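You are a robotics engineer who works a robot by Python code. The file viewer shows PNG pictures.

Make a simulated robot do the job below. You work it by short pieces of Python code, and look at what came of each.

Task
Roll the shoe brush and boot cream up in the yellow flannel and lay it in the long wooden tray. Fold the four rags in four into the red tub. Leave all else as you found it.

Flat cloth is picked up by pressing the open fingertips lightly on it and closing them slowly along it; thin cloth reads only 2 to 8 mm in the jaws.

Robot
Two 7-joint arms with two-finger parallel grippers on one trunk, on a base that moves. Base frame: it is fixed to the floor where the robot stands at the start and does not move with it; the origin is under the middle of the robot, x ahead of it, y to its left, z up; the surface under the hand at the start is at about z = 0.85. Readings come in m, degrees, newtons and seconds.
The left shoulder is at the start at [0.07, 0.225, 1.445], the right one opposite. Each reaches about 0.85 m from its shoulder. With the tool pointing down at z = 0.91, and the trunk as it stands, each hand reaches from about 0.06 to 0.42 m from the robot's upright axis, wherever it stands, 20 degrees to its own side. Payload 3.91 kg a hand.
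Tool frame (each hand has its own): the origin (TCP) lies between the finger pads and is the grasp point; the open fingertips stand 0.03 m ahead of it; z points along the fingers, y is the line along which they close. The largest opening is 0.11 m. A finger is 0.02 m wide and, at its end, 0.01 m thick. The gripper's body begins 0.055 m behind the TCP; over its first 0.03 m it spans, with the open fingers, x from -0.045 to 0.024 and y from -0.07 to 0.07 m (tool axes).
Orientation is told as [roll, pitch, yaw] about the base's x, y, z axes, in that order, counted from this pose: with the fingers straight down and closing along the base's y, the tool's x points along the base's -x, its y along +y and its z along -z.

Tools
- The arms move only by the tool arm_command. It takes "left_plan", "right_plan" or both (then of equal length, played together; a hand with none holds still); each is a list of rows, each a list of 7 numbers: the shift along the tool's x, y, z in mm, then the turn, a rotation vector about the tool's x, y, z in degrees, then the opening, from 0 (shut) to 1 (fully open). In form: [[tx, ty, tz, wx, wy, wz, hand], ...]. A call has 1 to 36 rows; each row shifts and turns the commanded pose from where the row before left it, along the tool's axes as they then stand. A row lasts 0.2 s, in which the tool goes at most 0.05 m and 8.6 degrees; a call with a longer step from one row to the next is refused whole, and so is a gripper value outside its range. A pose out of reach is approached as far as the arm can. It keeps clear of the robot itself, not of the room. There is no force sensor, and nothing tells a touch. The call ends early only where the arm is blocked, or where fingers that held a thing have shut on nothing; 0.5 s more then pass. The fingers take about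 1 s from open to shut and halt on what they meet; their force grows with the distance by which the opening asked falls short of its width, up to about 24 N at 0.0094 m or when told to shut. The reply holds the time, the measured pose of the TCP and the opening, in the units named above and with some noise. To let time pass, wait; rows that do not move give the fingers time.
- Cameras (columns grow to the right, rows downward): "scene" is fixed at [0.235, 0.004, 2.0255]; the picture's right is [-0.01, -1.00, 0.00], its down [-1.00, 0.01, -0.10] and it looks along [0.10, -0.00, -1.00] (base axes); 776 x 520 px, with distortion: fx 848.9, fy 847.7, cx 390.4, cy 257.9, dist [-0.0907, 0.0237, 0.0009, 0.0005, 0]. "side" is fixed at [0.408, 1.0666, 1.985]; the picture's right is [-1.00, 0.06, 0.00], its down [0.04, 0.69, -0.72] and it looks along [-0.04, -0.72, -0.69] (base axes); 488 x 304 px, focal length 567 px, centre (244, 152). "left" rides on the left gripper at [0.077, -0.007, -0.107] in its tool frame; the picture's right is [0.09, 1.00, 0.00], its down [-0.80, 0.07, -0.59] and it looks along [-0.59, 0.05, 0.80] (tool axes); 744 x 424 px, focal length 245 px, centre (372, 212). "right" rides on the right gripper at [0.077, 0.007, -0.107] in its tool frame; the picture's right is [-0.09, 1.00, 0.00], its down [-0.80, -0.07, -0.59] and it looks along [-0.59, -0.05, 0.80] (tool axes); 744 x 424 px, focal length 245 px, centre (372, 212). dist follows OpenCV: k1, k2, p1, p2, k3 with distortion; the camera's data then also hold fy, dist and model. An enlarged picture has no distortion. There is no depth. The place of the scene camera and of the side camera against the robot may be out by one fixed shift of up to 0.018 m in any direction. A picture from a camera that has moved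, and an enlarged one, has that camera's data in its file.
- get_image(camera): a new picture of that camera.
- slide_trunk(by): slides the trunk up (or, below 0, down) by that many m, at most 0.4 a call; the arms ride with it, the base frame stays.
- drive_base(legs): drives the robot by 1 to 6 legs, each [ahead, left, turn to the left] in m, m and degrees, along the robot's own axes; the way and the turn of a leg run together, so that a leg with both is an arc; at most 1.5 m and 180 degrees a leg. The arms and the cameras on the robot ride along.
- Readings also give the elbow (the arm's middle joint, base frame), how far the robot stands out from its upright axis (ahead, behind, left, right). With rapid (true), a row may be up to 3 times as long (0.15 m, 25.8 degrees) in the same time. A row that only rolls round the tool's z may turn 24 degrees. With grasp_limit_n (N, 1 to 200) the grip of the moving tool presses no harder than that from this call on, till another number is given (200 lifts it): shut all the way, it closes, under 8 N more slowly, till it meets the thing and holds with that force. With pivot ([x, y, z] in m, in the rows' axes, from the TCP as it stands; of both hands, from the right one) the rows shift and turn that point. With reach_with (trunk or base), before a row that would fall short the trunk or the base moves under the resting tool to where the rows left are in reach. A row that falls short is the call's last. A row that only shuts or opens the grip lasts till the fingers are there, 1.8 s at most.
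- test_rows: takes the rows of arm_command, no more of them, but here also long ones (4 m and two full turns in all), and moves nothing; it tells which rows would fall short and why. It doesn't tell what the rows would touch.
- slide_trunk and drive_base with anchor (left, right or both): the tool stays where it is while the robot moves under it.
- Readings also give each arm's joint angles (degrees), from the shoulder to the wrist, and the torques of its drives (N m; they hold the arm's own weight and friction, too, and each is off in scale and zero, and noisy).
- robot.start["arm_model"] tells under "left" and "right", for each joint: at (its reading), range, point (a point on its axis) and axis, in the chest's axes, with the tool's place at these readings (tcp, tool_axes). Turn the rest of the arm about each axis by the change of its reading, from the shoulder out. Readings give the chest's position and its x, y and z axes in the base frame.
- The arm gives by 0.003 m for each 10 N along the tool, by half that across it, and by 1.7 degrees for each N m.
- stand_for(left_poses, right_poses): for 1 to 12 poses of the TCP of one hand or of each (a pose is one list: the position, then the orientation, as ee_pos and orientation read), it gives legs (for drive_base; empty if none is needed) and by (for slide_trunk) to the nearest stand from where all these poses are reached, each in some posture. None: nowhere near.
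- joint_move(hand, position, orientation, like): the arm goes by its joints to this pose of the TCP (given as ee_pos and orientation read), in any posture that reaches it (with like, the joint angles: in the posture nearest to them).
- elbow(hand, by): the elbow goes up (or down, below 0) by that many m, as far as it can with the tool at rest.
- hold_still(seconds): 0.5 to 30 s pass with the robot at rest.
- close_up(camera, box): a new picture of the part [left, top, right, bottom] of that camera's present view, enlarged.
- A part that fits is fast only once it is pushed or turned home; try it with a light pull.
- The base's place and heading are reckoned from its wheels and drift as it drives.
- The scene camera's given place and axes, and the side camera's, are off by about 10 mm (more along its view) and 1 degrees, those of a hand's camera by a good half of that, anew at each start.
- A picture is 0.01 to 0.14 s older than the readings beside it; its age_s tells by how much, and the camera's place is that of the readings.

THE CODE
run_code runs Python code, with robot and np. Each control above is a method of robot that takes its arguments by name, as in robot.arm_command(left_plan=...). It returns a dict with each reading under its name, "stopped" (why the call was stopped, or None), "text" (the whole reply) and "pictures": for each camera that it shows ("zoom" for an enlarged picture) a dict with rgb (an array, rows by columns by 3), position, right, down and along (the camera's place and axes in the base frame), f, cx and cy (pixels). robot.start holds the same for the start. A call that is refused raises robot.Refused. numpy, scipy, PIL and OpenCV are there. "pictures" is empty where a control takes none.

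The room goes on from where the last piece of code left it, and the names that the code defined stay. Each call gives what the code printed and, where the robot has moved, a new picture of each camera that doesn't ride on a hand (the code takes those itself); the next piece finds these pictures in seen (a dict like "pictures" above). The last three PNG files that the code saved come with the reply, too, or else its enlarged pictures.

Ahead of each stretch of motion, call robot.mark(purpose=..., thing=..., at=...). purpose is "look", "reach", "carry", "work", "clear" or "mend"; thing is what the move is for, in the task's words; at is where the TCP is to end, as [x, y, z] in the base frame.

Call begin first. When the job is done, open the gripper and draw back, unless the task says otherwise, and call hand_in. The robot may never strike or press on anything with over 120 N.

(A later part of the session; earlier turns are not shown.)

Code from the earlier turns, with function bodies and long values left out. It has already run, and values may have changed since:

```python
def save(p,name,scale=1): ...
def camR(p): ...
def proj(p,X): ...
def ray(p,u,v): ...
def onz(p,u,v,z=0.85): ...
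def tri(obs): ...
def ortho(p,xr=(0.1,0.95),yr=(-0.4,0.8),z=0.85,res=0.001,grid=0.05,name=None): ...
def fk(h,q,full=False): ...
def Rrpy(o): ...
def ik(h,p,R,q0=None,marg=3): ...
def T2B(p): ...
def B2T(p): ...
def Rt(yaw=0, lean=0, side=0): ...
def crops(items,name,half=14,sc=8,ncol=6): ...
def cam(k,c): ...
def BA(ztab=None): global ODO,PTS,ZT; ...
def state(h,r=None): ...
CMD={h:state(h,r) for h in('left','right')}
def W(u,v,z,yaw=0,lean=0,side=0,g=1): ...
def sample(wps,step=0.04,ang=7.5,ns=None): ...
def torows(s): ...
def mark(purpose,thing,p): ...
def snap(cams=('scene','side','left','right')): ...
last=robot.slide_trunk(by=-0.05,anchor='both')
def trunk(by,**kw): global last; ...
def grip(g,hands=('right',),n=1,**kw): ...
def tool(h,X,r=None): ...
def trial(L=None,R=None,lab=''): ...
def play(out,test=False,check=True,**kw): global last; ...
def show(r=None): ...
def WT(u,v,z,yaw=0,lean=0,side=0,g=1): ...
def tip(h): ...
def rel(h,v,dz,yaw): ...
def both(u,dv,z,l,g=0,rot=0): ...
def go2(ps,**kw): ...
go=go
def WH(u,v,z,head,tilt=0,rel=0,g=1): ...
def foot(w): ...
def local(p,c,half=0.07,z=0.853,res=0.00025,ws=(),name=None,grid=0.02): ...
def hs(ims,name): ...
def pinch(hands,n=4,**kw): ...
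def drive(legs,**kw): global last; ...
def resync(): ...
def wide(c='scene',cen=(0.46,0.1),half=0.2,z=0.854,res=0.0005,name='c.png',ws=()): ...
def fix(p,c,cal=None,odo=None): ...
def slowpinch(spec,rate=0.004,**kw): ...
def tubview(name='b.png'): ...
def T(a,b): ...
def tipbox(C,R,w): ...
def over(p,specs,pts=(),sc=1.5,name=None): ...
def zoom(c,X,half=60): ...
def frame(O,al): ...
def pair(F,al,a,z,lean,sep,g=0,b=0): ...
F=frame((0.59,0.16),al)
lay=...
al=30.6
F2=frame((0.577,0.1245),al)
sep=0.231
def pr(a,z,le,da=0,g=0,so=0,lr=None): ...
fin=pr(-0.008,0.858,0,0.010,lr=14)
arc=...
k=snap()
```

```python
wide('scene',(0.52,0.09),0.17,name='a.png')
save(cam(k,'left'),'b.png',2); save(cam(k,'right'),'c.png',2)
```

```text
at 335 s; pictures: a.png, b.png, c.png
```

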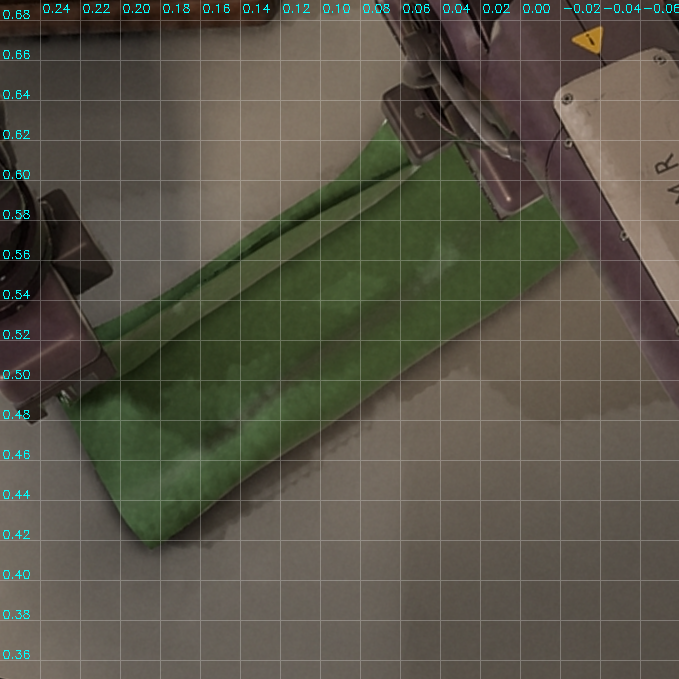

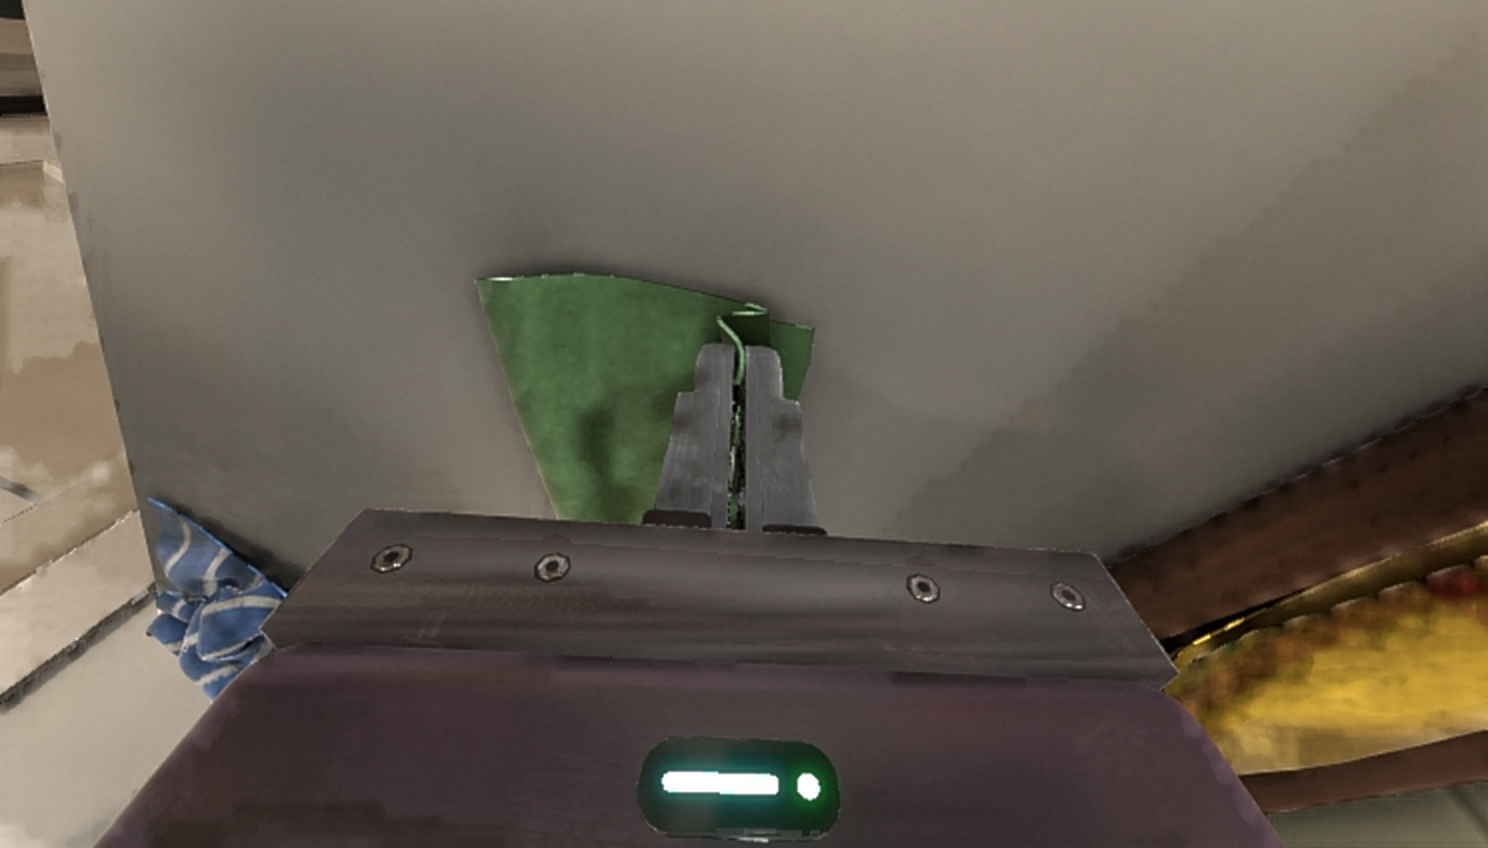

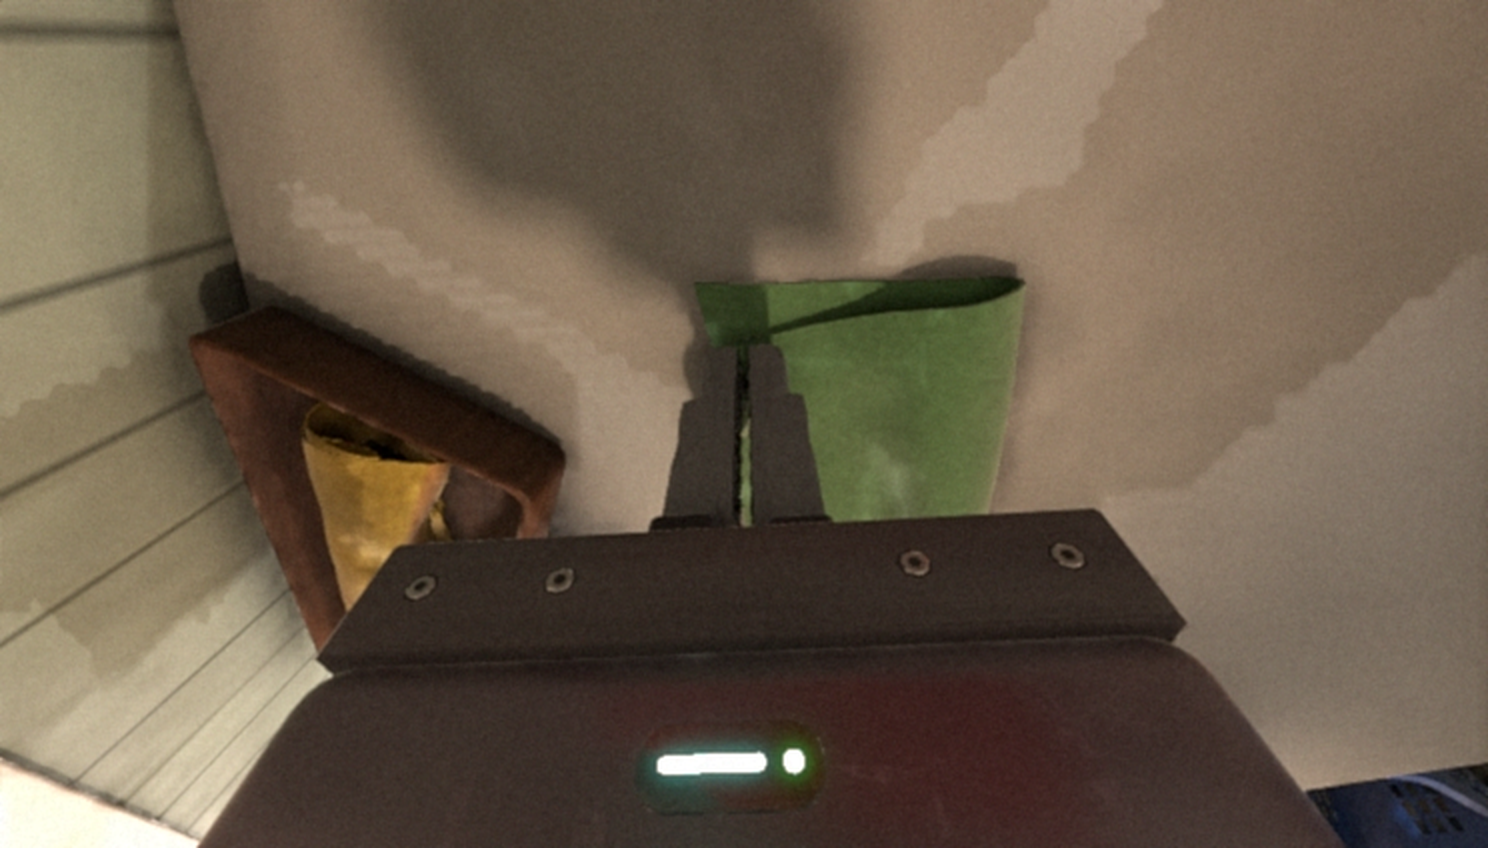

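```python
back=[pr(-0.035,0.905,-8,0.006,lr=11),pr(-0.095,0.935,-10,0.002,lr=-2),pr(-0.165,0.928,-14,0,lr=-14)]
mark('mend','green rag',back[-1][1][:3])
go(L=[x[0] for x in back],R=[x[1] for x in back],step=0.025)
print(B2T(last['right_elbow']))
k=snap()
wide('scene',(0.50,0.09),0.19,name='a.png')
save(zoom('left',tip('left'),110),'b.png',1.3); save(zoom('right',tip('right'),110),'c.png',1.3)
```

```text
l [0.3816 0.1462 0.9569] [-58.5 -12.   -7. ] w 0.002 err [ 0.2  0.9 -0.2] q [84, 32, -118, 98, -58, 4, 95] tq [15.07, 0.08, 7.06, 1.56]
r [ 0.4981 -0.0544  0.9564] [121.5 -12.   -7.3] w 0.0027 err [-0.9 -0.9 -0.7] q [74, 5, -101, 50, -84, -1, 15] tq [22.08, -0.09, 5.6, 0.35]
t 338.1 chest z 1.4002 
[ 0.35132903 -0.20492904  1.313     ]
snap 58
at 338 s; pictures: scene, side, a.png, b.png, c.png
```

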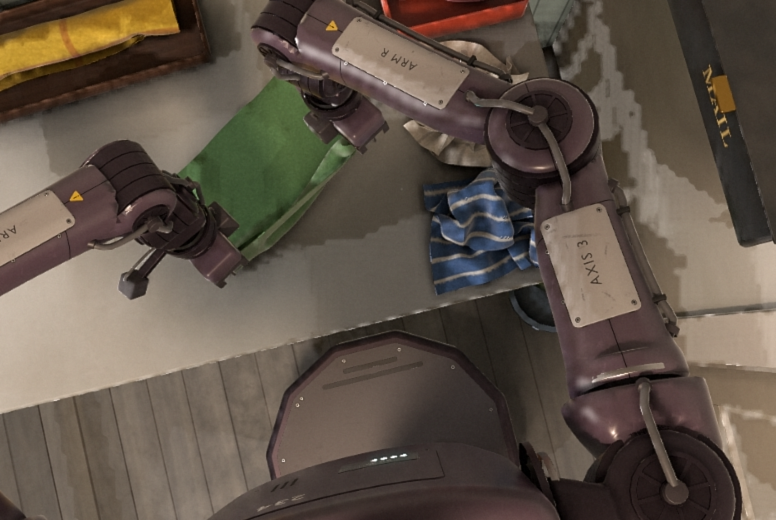

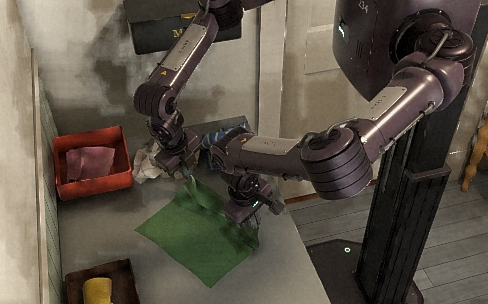

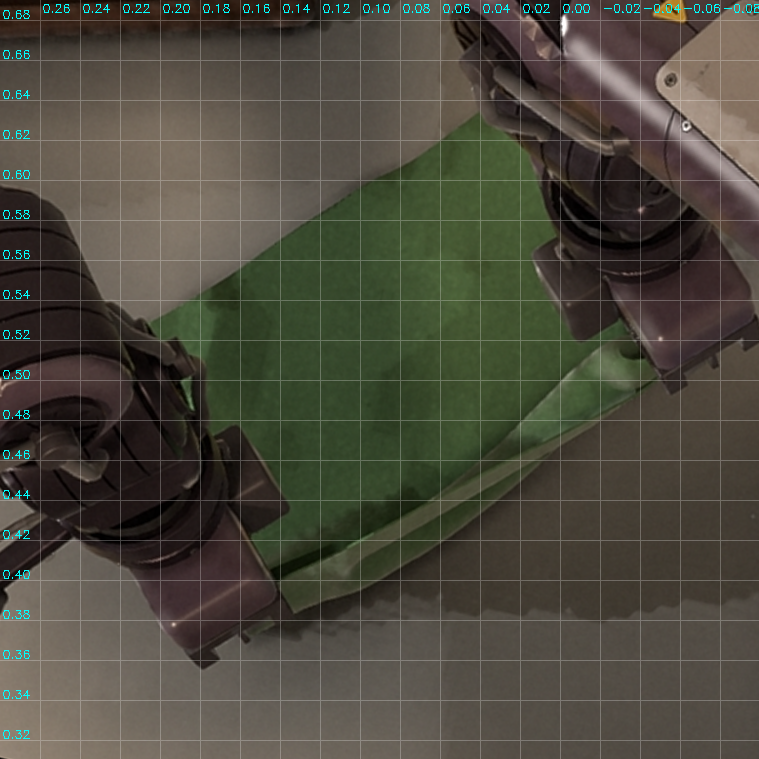

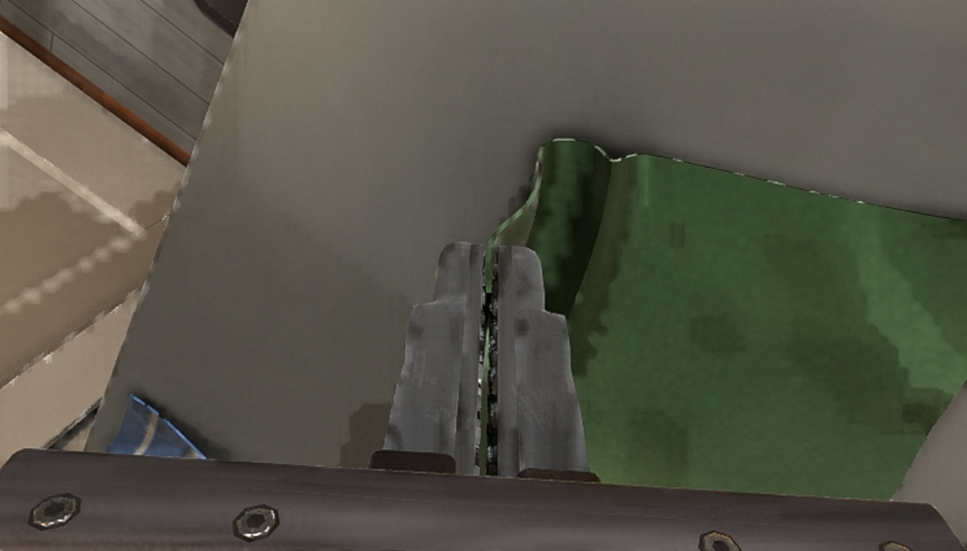

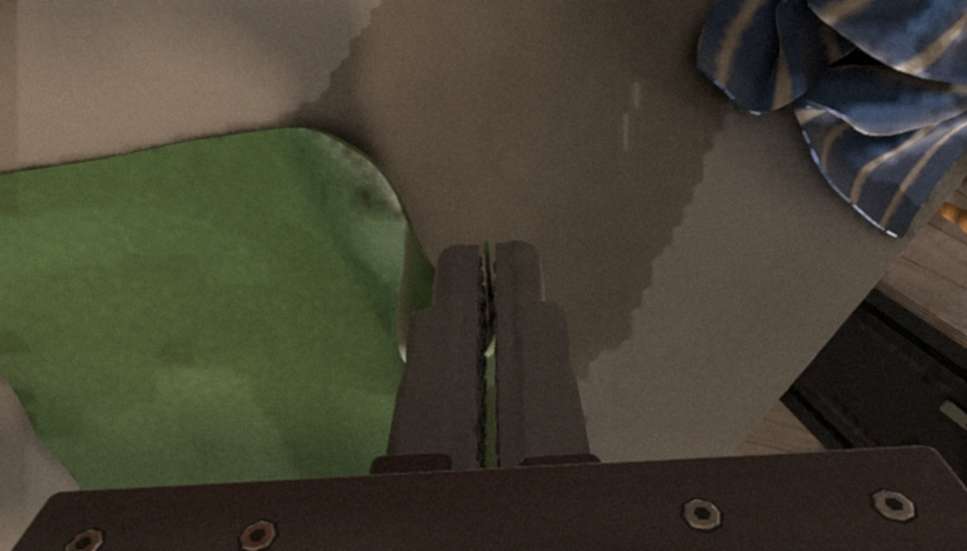

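```python
mark('work','green rag',back[-1][1][:3])
trunk(-0.09,anchor='both')
print(B2T(last['right_elbow']))
k=snap()
wide('side',(0.52,0.09),0.18,name='a.png');
```

```text
l [0.3814 0.1465 0.9574] [-58.5 -12.   -7. ] w 0.002 err [0.  1.2 0.3] q [94, 37, -113, 108, -67, 10, 101] tq [14.78, -0.62, 7.42, 0.99]
r [ 0.4983 -0.0541  0.9575] [121.5 -12.   -7.3] w 0.0027 err [-0.7 -0.6  0.4] q [90, 9, -110, 66, -84, 14, 25] tq [22.16, 0.1, 6.04, -1.54]
t 340.4 chest z 1.3123 
[ 0.3631651  -0.22505135  1.305     ]
snap 59
at 340 s; pictures: scene, side, a.png
```

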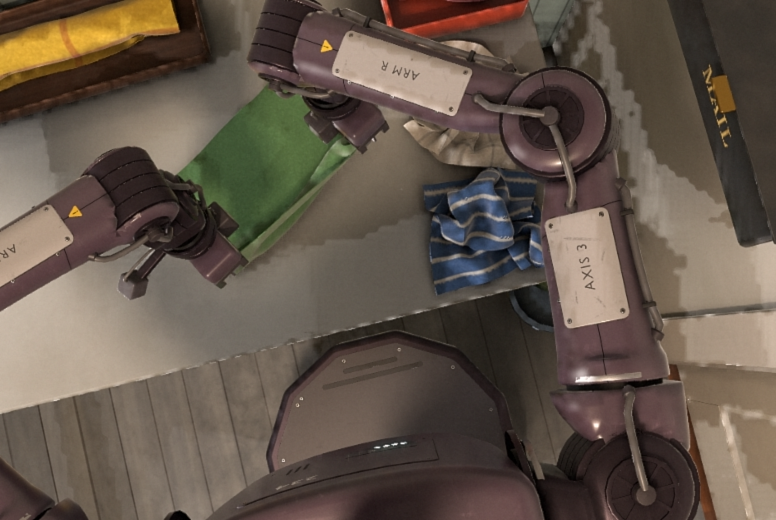

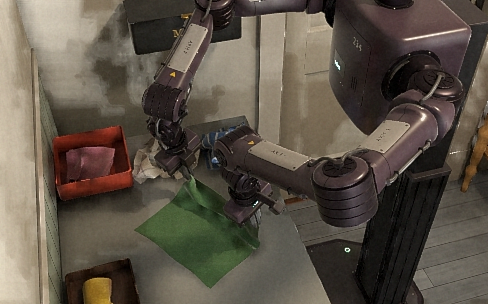

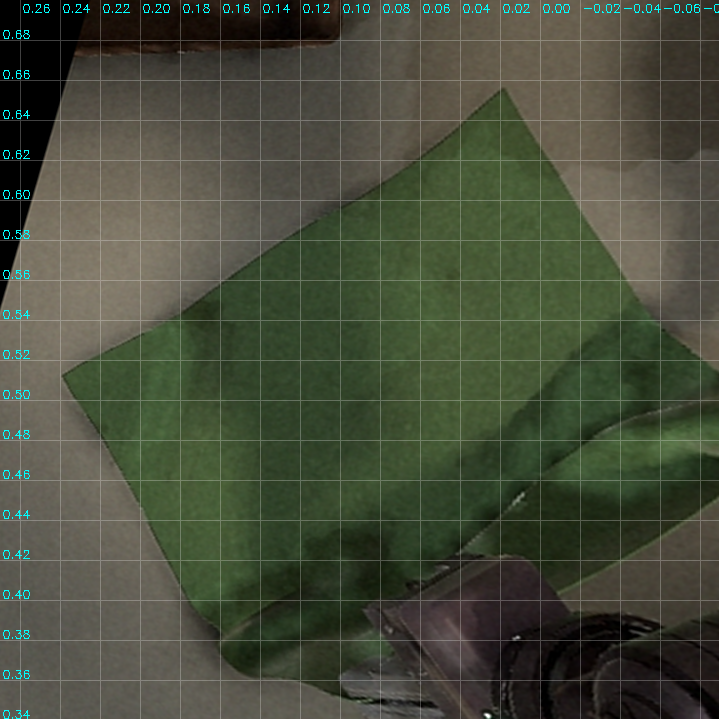

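```python
al=33.2; F2=frame((0.584,0.128),al); sep=0.231
arc=[pr(-0.11,0.92,-18,0.0,lr=-16),pr(-0.06,0.903,-20,0.002,lr=-8),pr(-0.025,0.885,-20,0.004,lr=1),pr(-0.011,0.872,-20,0.005,lr=6)]
mark('work','green rag',arc[-1][1][:3])
go(L=[x[0] for x in arc],R=[x[1] for x in arc],step=0.018)
k=snap()
wide('scene',(0.52,0.09),0.17,name='a.png')
save(zoom('left',tip('left'),90),'b.png',1.3); save(zoom('right',tip('right'),90),'c.png',1.3)
```

```text
12 rows: right hand would fall short: row 5 (row 5: joint 3 at its end (1 is at the shoulder); short by 0.019 m and 1.0 degrees; another posture of the arm reaches the last pose; with reach_with the robot looks for a place from which the rows are in reach)
Traceback (most recent call last):
  File "code107", line 4, in <module>
    go(L=[x[0] for x in arc],R=[x[1] for x in arc],step=0.018)
    ~~^^^^^^^^^^^^^^^^^^^^^^^^^^^^^^^^^^^^^^^^^^^^^^^^^^^^^^^^
  File "code23", line 26, in go
    return play(sample(w,step,ang,ns),test,**kw)
  File "code23", line 13, in play
    if not ok: raise RuntimeError('dry run failed, nothing moved')
               ^^^^^^^^^^^^^^^^^^^^^^^^^^^^^^^^^^^^^^^^^^^^^^^^^^^
RuntimeError: dry run failed, nothing moved
at 340 s; pictures: scene, side
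```

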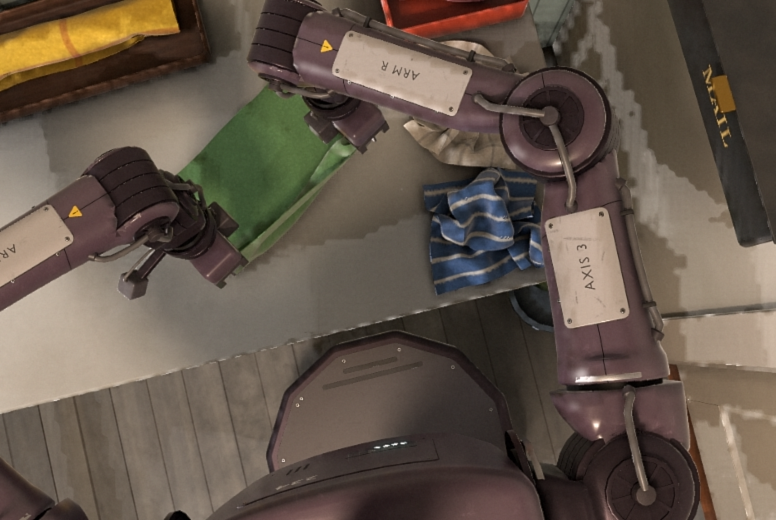

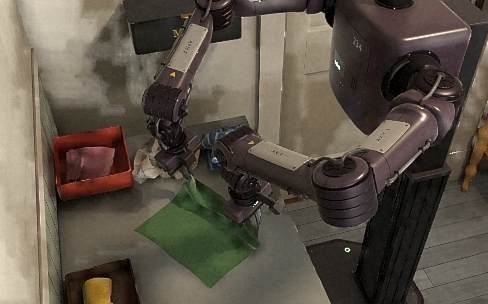

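```python
for lr in [(-10,-2,5,8),(-8,1,8,11),(-6,4,10,14)]:
    arc=[pr(-0.11,0.92,-18,0.0,lr=lr[0]),pr(-0.06,0.903,-20,0.002,lr=lr[1]),pr(-0.025,0.885,-20,0.004,lr=lr[2]),pr(-0.011,0.872,-20,0.005,lr=lr[3])]
    fin=pr(-0.005,0.858,-20,0.006,lr=lr[3]+1)
    print(lr,go(L=[x[0] for x in arc+[fin]],R=[x[1] for x in arc+[fin]],step=0.018,test=True))
```

```text
13 rows: every row is in reach
(-10, -2, 5, 8) True
13 rows: every row is in reach
(-8, 1, 8, 11) True
13 rows: every row is in reach
(-6, 4, 10, 14) True
at 340 s; pictures: scene, side
```

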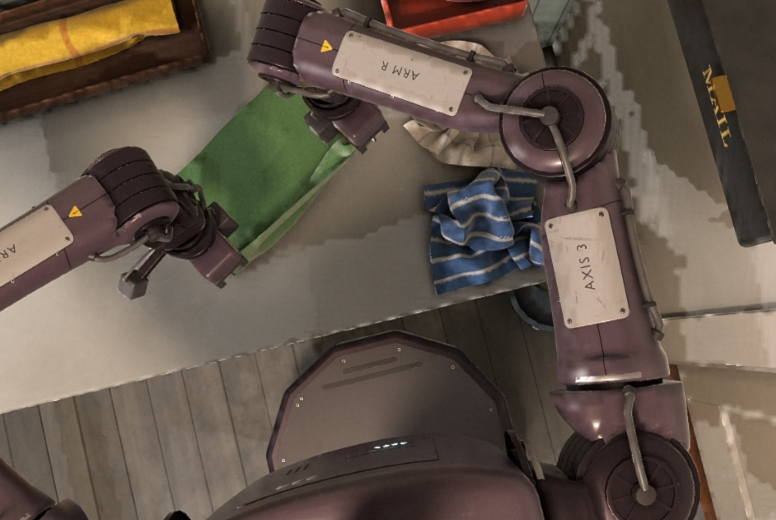

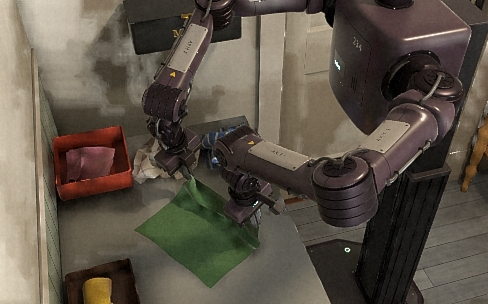

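```python
lr=(-10,-2,5,8)
arc=[pr(-0.11,0.92,-18,0.0,lr=lr[0]),pr(-0.06,0.903,-20,0.002,lr=lr[1]),pr(-0.025,0.885,-20,0.004,lr=lr[2]),pr(-0.011,0.872,-20,0.005,lr=lr[3])]
go(L=[x[0] for x in arc],R=[x[1] for x in arc],step=0.018)
k=snap()
wide('scene',(0.52,0.09),0.17,name='a.png')
save(zoom('left',tip('left'),90),'b.png',1.3); save(zoom('right',tip('right'),90),'c.png',1.3)
```

```text
l [0.5152 0.224  0.9001] [-55.3 -16.5 -11. ] w 0.002 err [ 0.4  0.8 -0.1] q [87, 26, -120, 63, -67, 30, 72] tq [19.36, 0.58, 6.08, -0.73]
r [0.6332 0.0246 0.9019] [123.6   6.7   4.2] w 0.0027 err [-0.3 -0.1  0.2] q [82, -11, -122, 27, -59, 20, 15] tq [24.44, -0.77, 3.08, -3.52]
t 343.9 chest z 1.3102 
snap 60
at 344 s; pictures: scene, side, a.png, b.png, c.png
```

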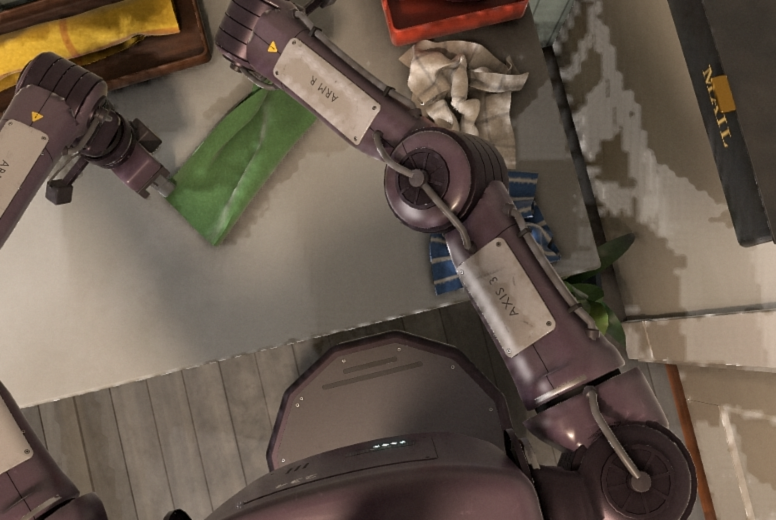

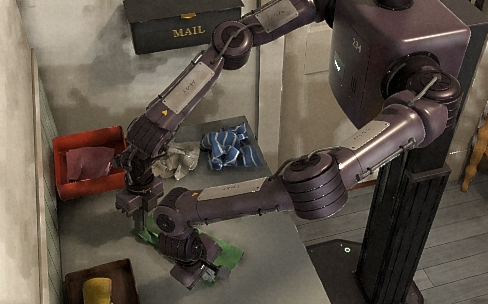

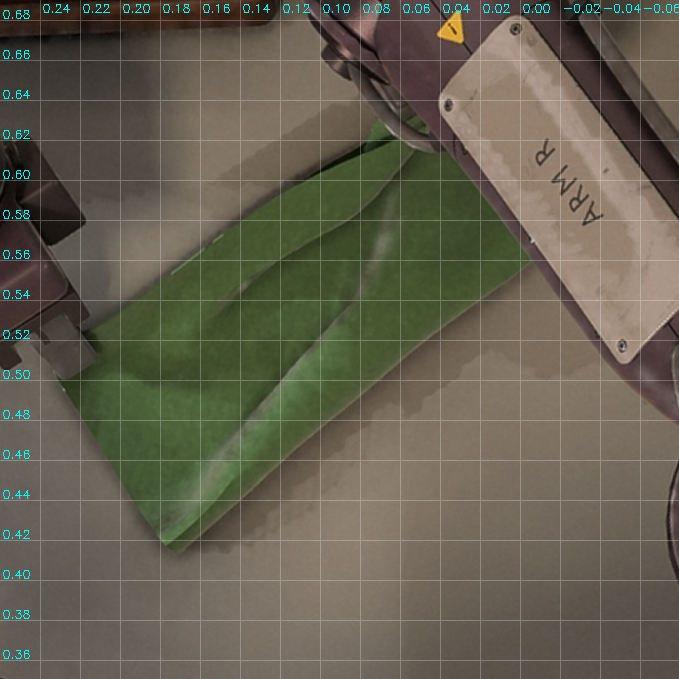

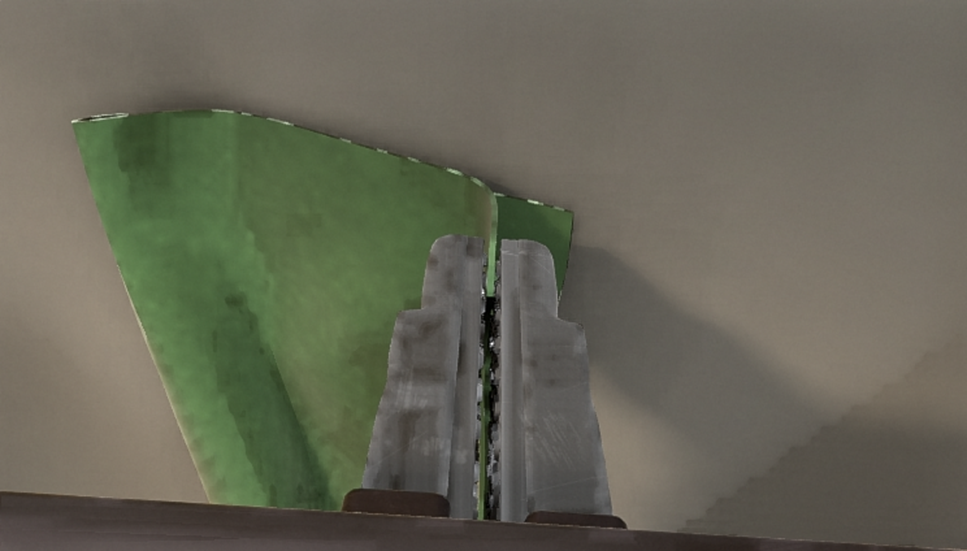

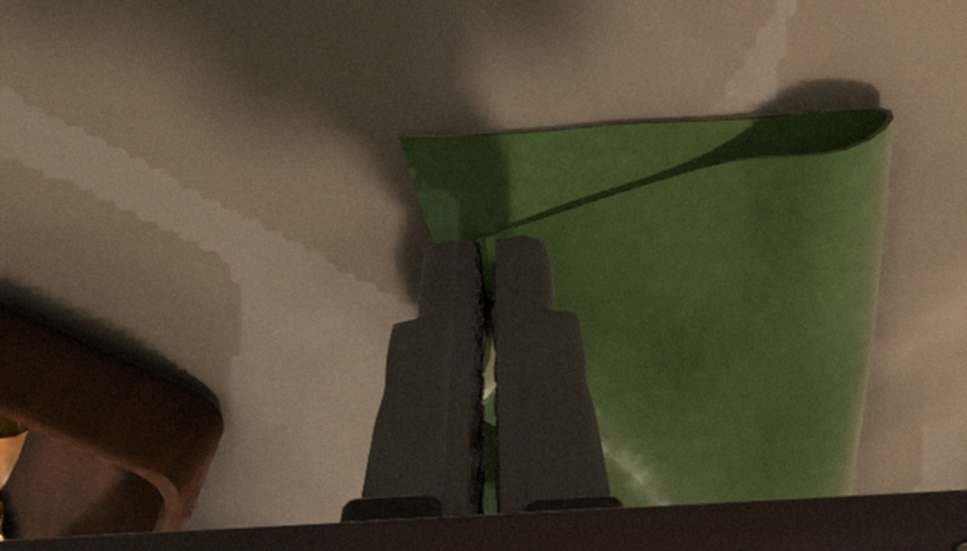

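```python
a=local(cam(k,'right'),(0.62,0.01),half=0.08,ws=[CMD['right']]); b=local(cam(k,'left'),(0.475,0.21),half=0.08,ws=[CMD['left']]); c=local(zoom('side',[0.62,0.03,0.86],25),(0.62,0.01),half=0.08)
hs([b,a],'a.png')
save(zoom('side',[0.63,0.03,0.87],22),'b.png',2)
print(tip('left'),tip('right'))
```

```text
[0.50627309 0.2175588  0.872     ] [0.63694402 0.02700405 0.872     ]
at 344 s; pictures: a.png, b.png
```

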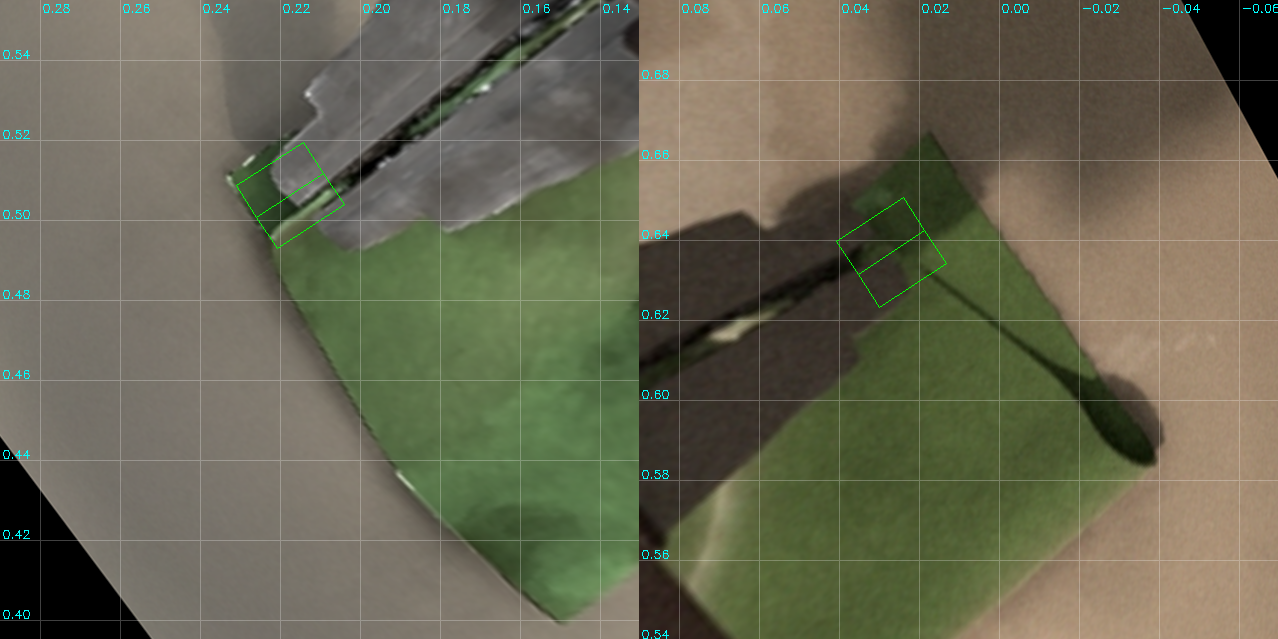

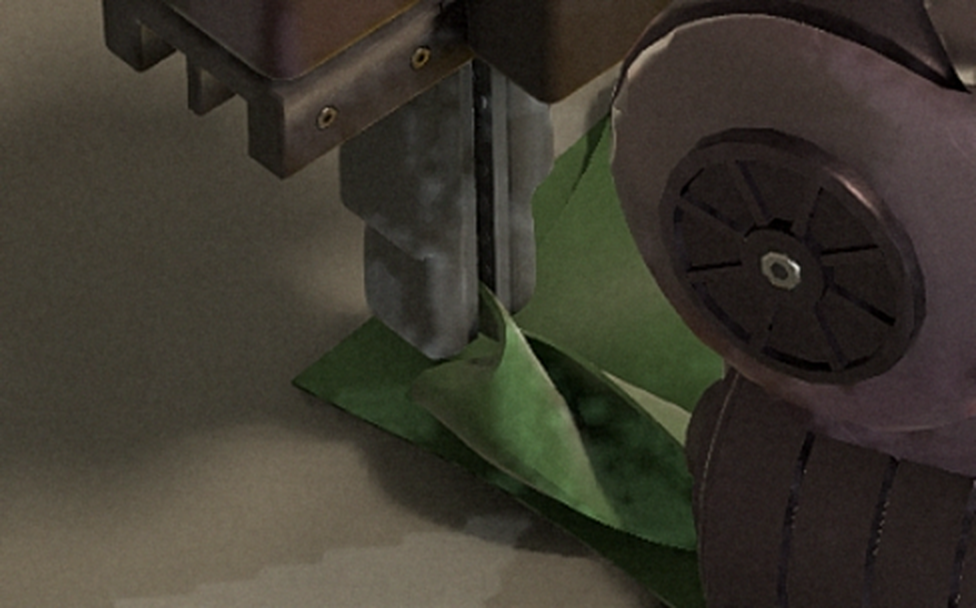

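```python
Lw=[WH(*F2(-0.021,0.1175),0.872,al,-22,-90,0),WH(*F2(-0.024,0.1175),0.865,al,-24,-90,0)]
Rw=[WH(*F2(-0.032,-0.1135),0.878,al,1,90,0),WH(*F2(-0.048,-0.112),0.872,al,-5,90,0)]
go(L=Lw,R=Rw,step=0.011)
k=snap()
a=local(cam(k,'right'),(0.62,0.01),half=0.08,ws=[CMD['right']]); b=local(cam(k,'left'),(0.475,0.21),half=0.08,ws=[CMD['left']])
hs([b,a],'a.png')
save(zoom('side',[0.61,0.02,0.87],25),'b.png',2)
wide('scene',(0.52,0.09),0.17,name='c.png');
```

```text
4 rows: right hand would fall short: row 4 (row 4: joint 3 at its end (1 is at the shoulder); short by 0.007 m and 3.0 degrees; another posture of the arm reaches the last pose; with reach_with the robot looks for a place from which the rows are in reach)
Traceback (most recent call last):
  File "code111", line 3, in <module>
    go(L=Lw,R=Rw,step=0.011)
    ~~^^^^^^^^^^^^^^^^^^^^^^
  File "code23", line 26, in go
    return play(sample(w,step,ang,ns),test,**kw)
  File "code23", line 13, in play
    if not ok: raise RuntimeError('dry run failed, nothing moved')
               ^^^^^^^^^^^^^^^^^^^^^^^^^^^^^^^^^^^^^^^^^^^^^^^^^^^
RuntimeError: dry run failed, nothing moved
at 344 s; pictures: scene, side
```

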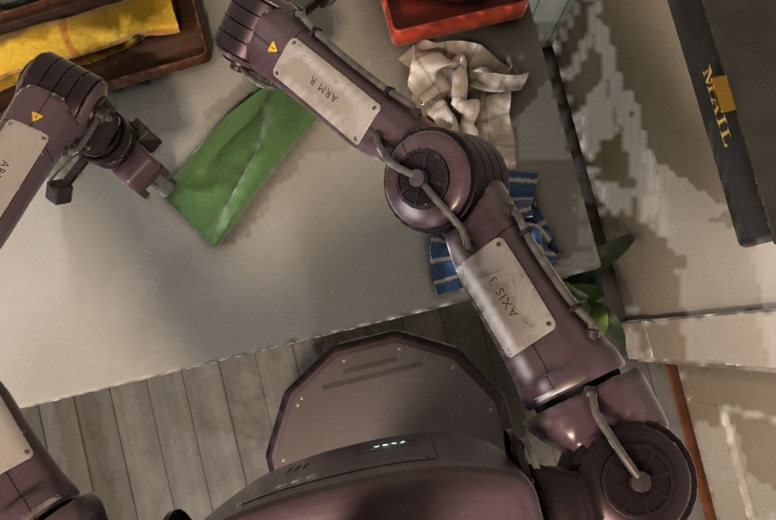

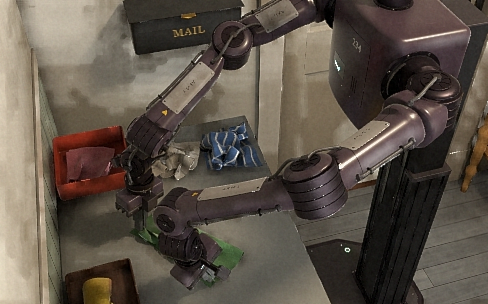

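```python
Rw=[WH(*F2(-0.032,-0.1135),0.878,al,4,90,0),WH(*F2(-0.048,-0.112),0.872,al,1,90,0)]
go(L=Lw,R=Rw,step=0.011)
k=snap()
a=local(cam(k,'right'),(0.62,0.01),half=0.08,ws=[CMD['right']]); b=local(cam(k,'left'),(0.475,0.21),half=0.08,ws=[CMD['left']])
hs([b,a],'a.png')
save(zoom('side',[0.61,0.02,0.87],25),'b.png',2)
wide('scene',(0.52,0.09),0.17,name='c.png');
```

```text
l [0.511  0.221  0.8921] [-54.3 -20.1 -13.6] w 0.002 err [ 1.2  1.1 -0.3] q [86, 23, -121, 58, -68, 36, 69] tq [18.43, 0.95, 5.57, -0.75]
r [0.6046 0.0073 0.9019] [123.3   0.9   0.6] w 0.0027 err [-0.2 -0.4 -0.1] q [83, -10, -122, 31, -65, 21, 15] tq [24.01, -0.52, 3.38, -3.35]
t 345.2 chest z 1.3103 
snap 61
at 345 s; pictures: scene, side, a.png, b.png, c.png
```

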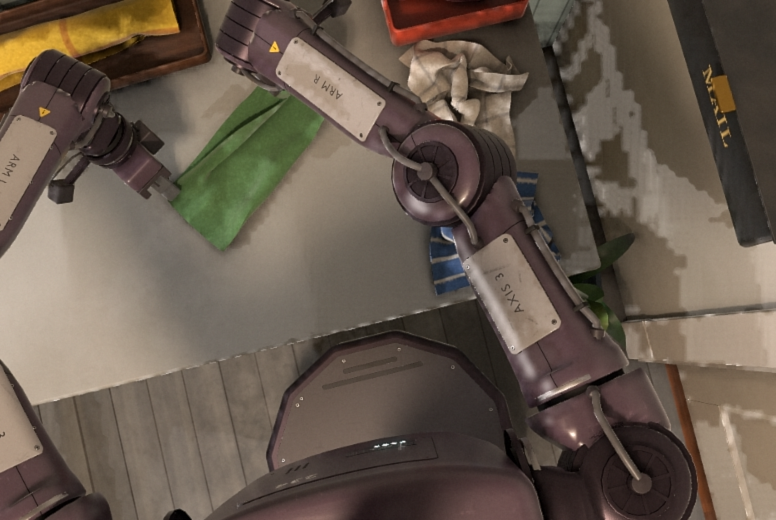

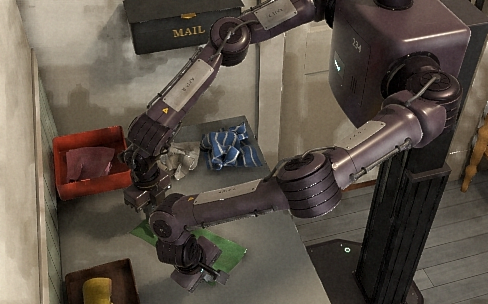

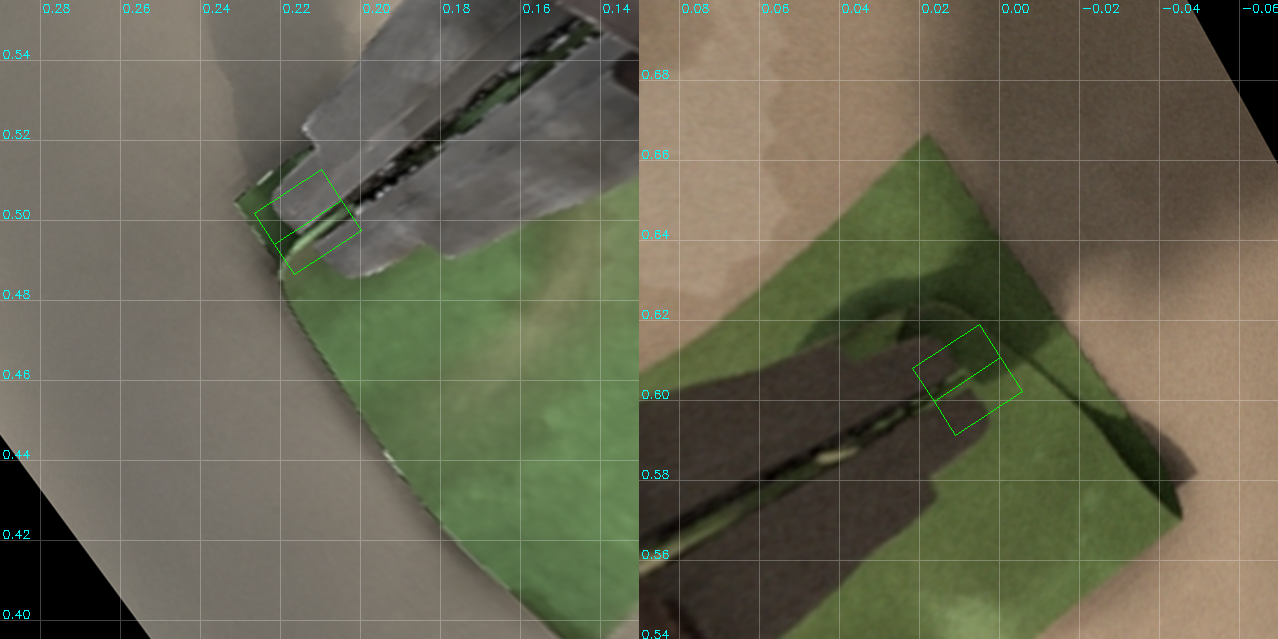

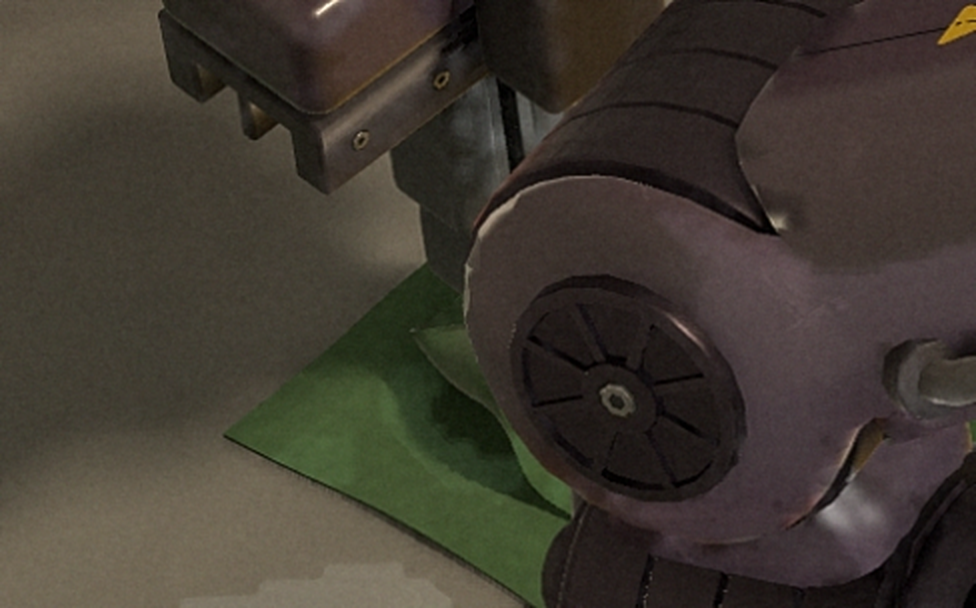

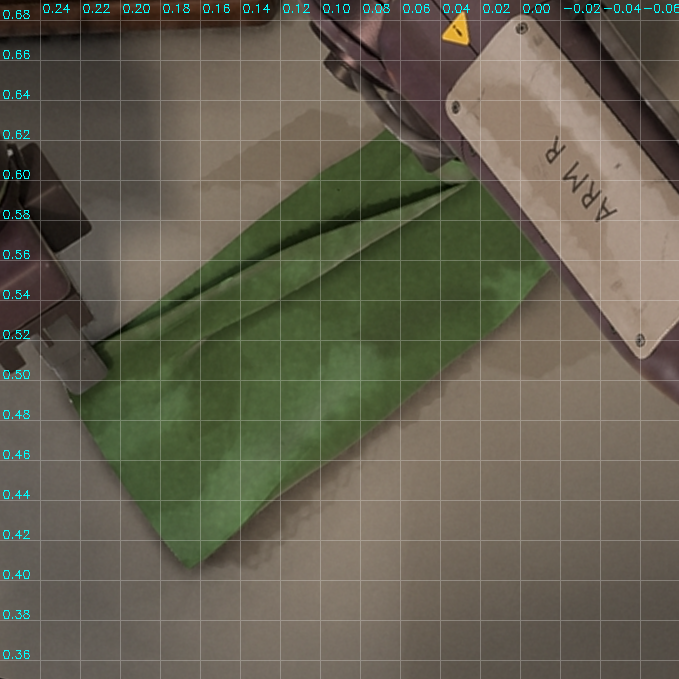

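```python
mark('clear','green rag',[*F2(-0.03,-0.06),0.95])
Lw=[WH(*F2(-0.022,0.120),0.866,al,-24,-90,0.3),WH(*F2(-0.018,0.135),0.874,al,-22,-90,0.35),WH(*F2(-0.018,0.16),0.905,al,-14,-90,0.4),WH(*F2(-0.03,0.22),0.96,al,0,-90,0.4)]
Rw=[WH(*F2(-0.043,-0.113),0.872,al,3,90,0.3),WH(*F2(-0.018,-0.117),0.876,al,10,90,0.3),WH(*F2(-0.005,-0.125),0.905,al,14,85,0.4),WH(*F2(-0.035,-0.10),0.95,al,8,55,0.6)]
go(L=Lw,R=Rw,step=[0.003,0.009,0.016,0.025])
k=snap()
wide('scene',(0.52,0.09),0.17,name='a.png'); wide('side',(0.52,0.09),0.17,name='b.png'); save(cam(k,'right'),'c.png',1.5)
```

```text
l [0.438  0.2967 0.9898] [-56.9  -0.   -0.1] w 0.0437 err [-0.4  1.1 -0.2] q [106, 55, -121, 109, -70, 3, 85] tq [13.8, -1.69, 8.12, 0.12]
r [0.6051 0.0233 0.98  ] [88.6  6.8  4.3] w 0.0655 err [-0.9  0.4  0.3] q [89, 2, -104, 52, -70, 5, 53] tq [23.92, 0.84, 6.31, -0.71]
t 349.2 chest z 1.3107 
snap 62
at 349 s; pictures: scene, side, a.png, b.png, c.png
```

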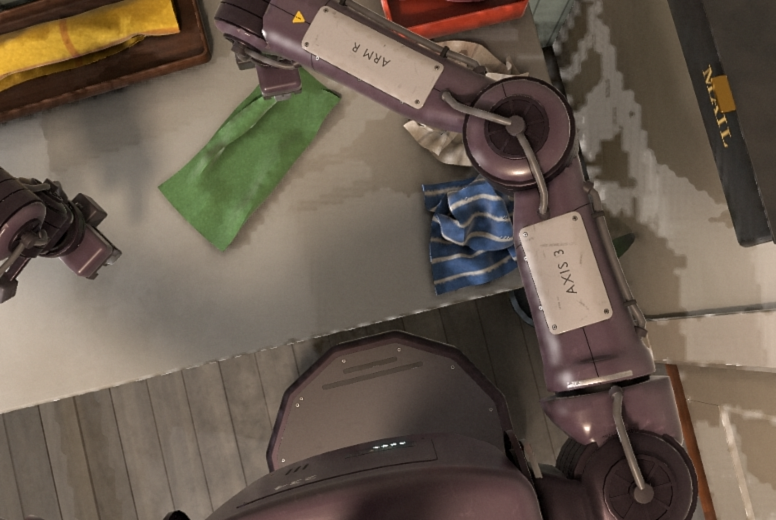

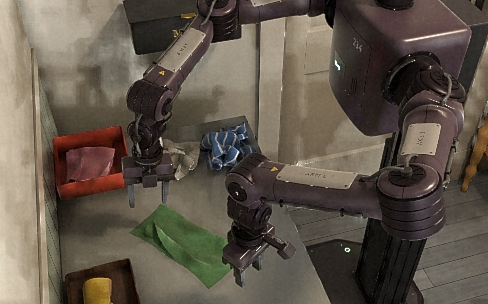

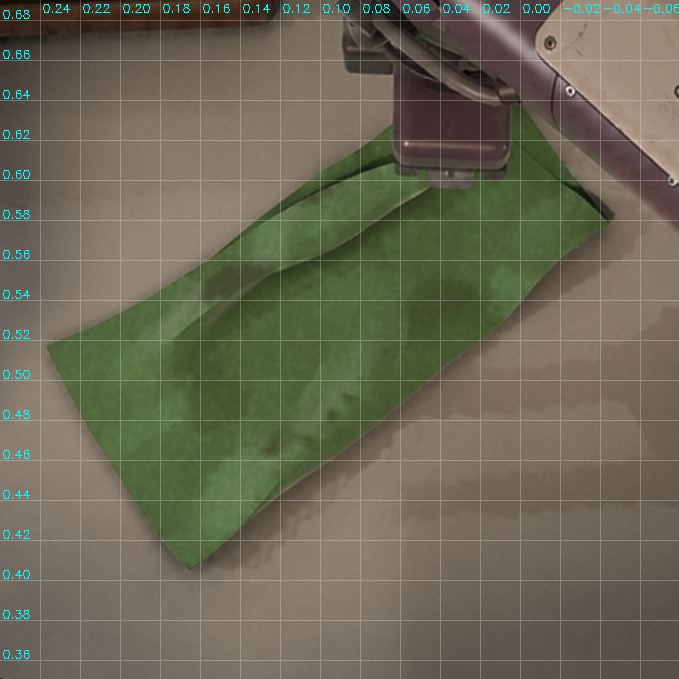

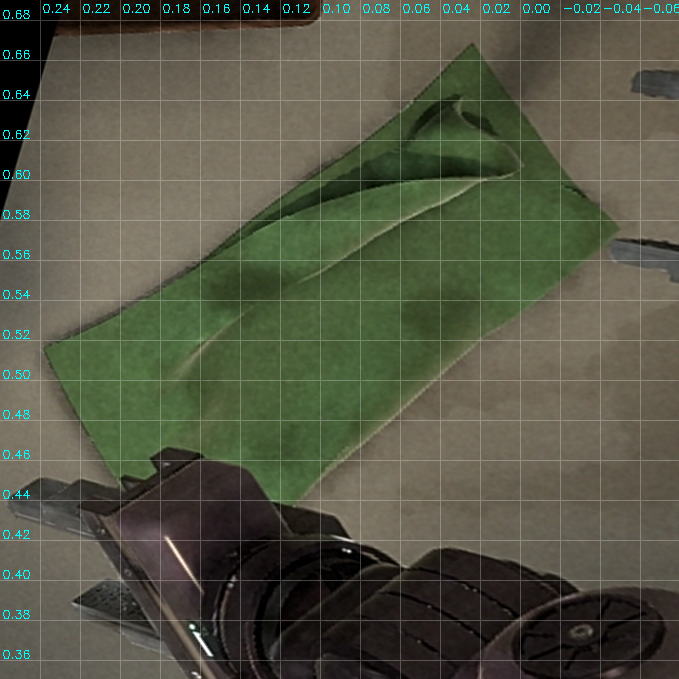

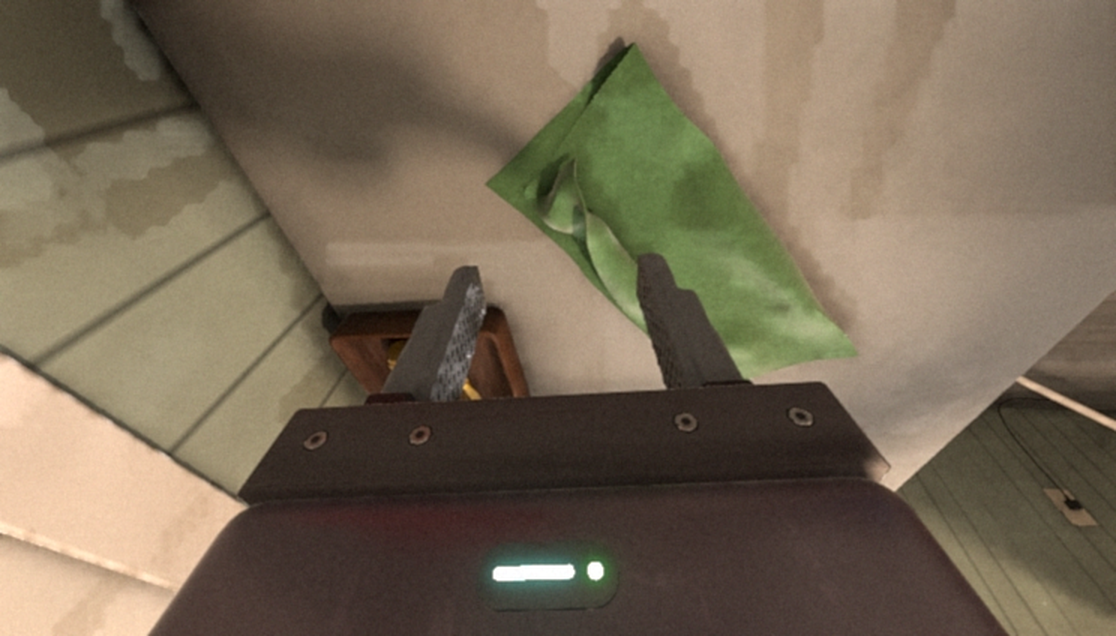

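```python
X=[0.62,0.04,0.865]
zr=zoom('right',X,45); zd=zoom('side',X,17); zl=zoom('left',X,40)
save(zr,'a.png',1.5); save(zd,'b.png',2.2); save(zl,'c.png',1.3)
```

```text
at 349 s; pictures: a.png, b.png, c.png
```

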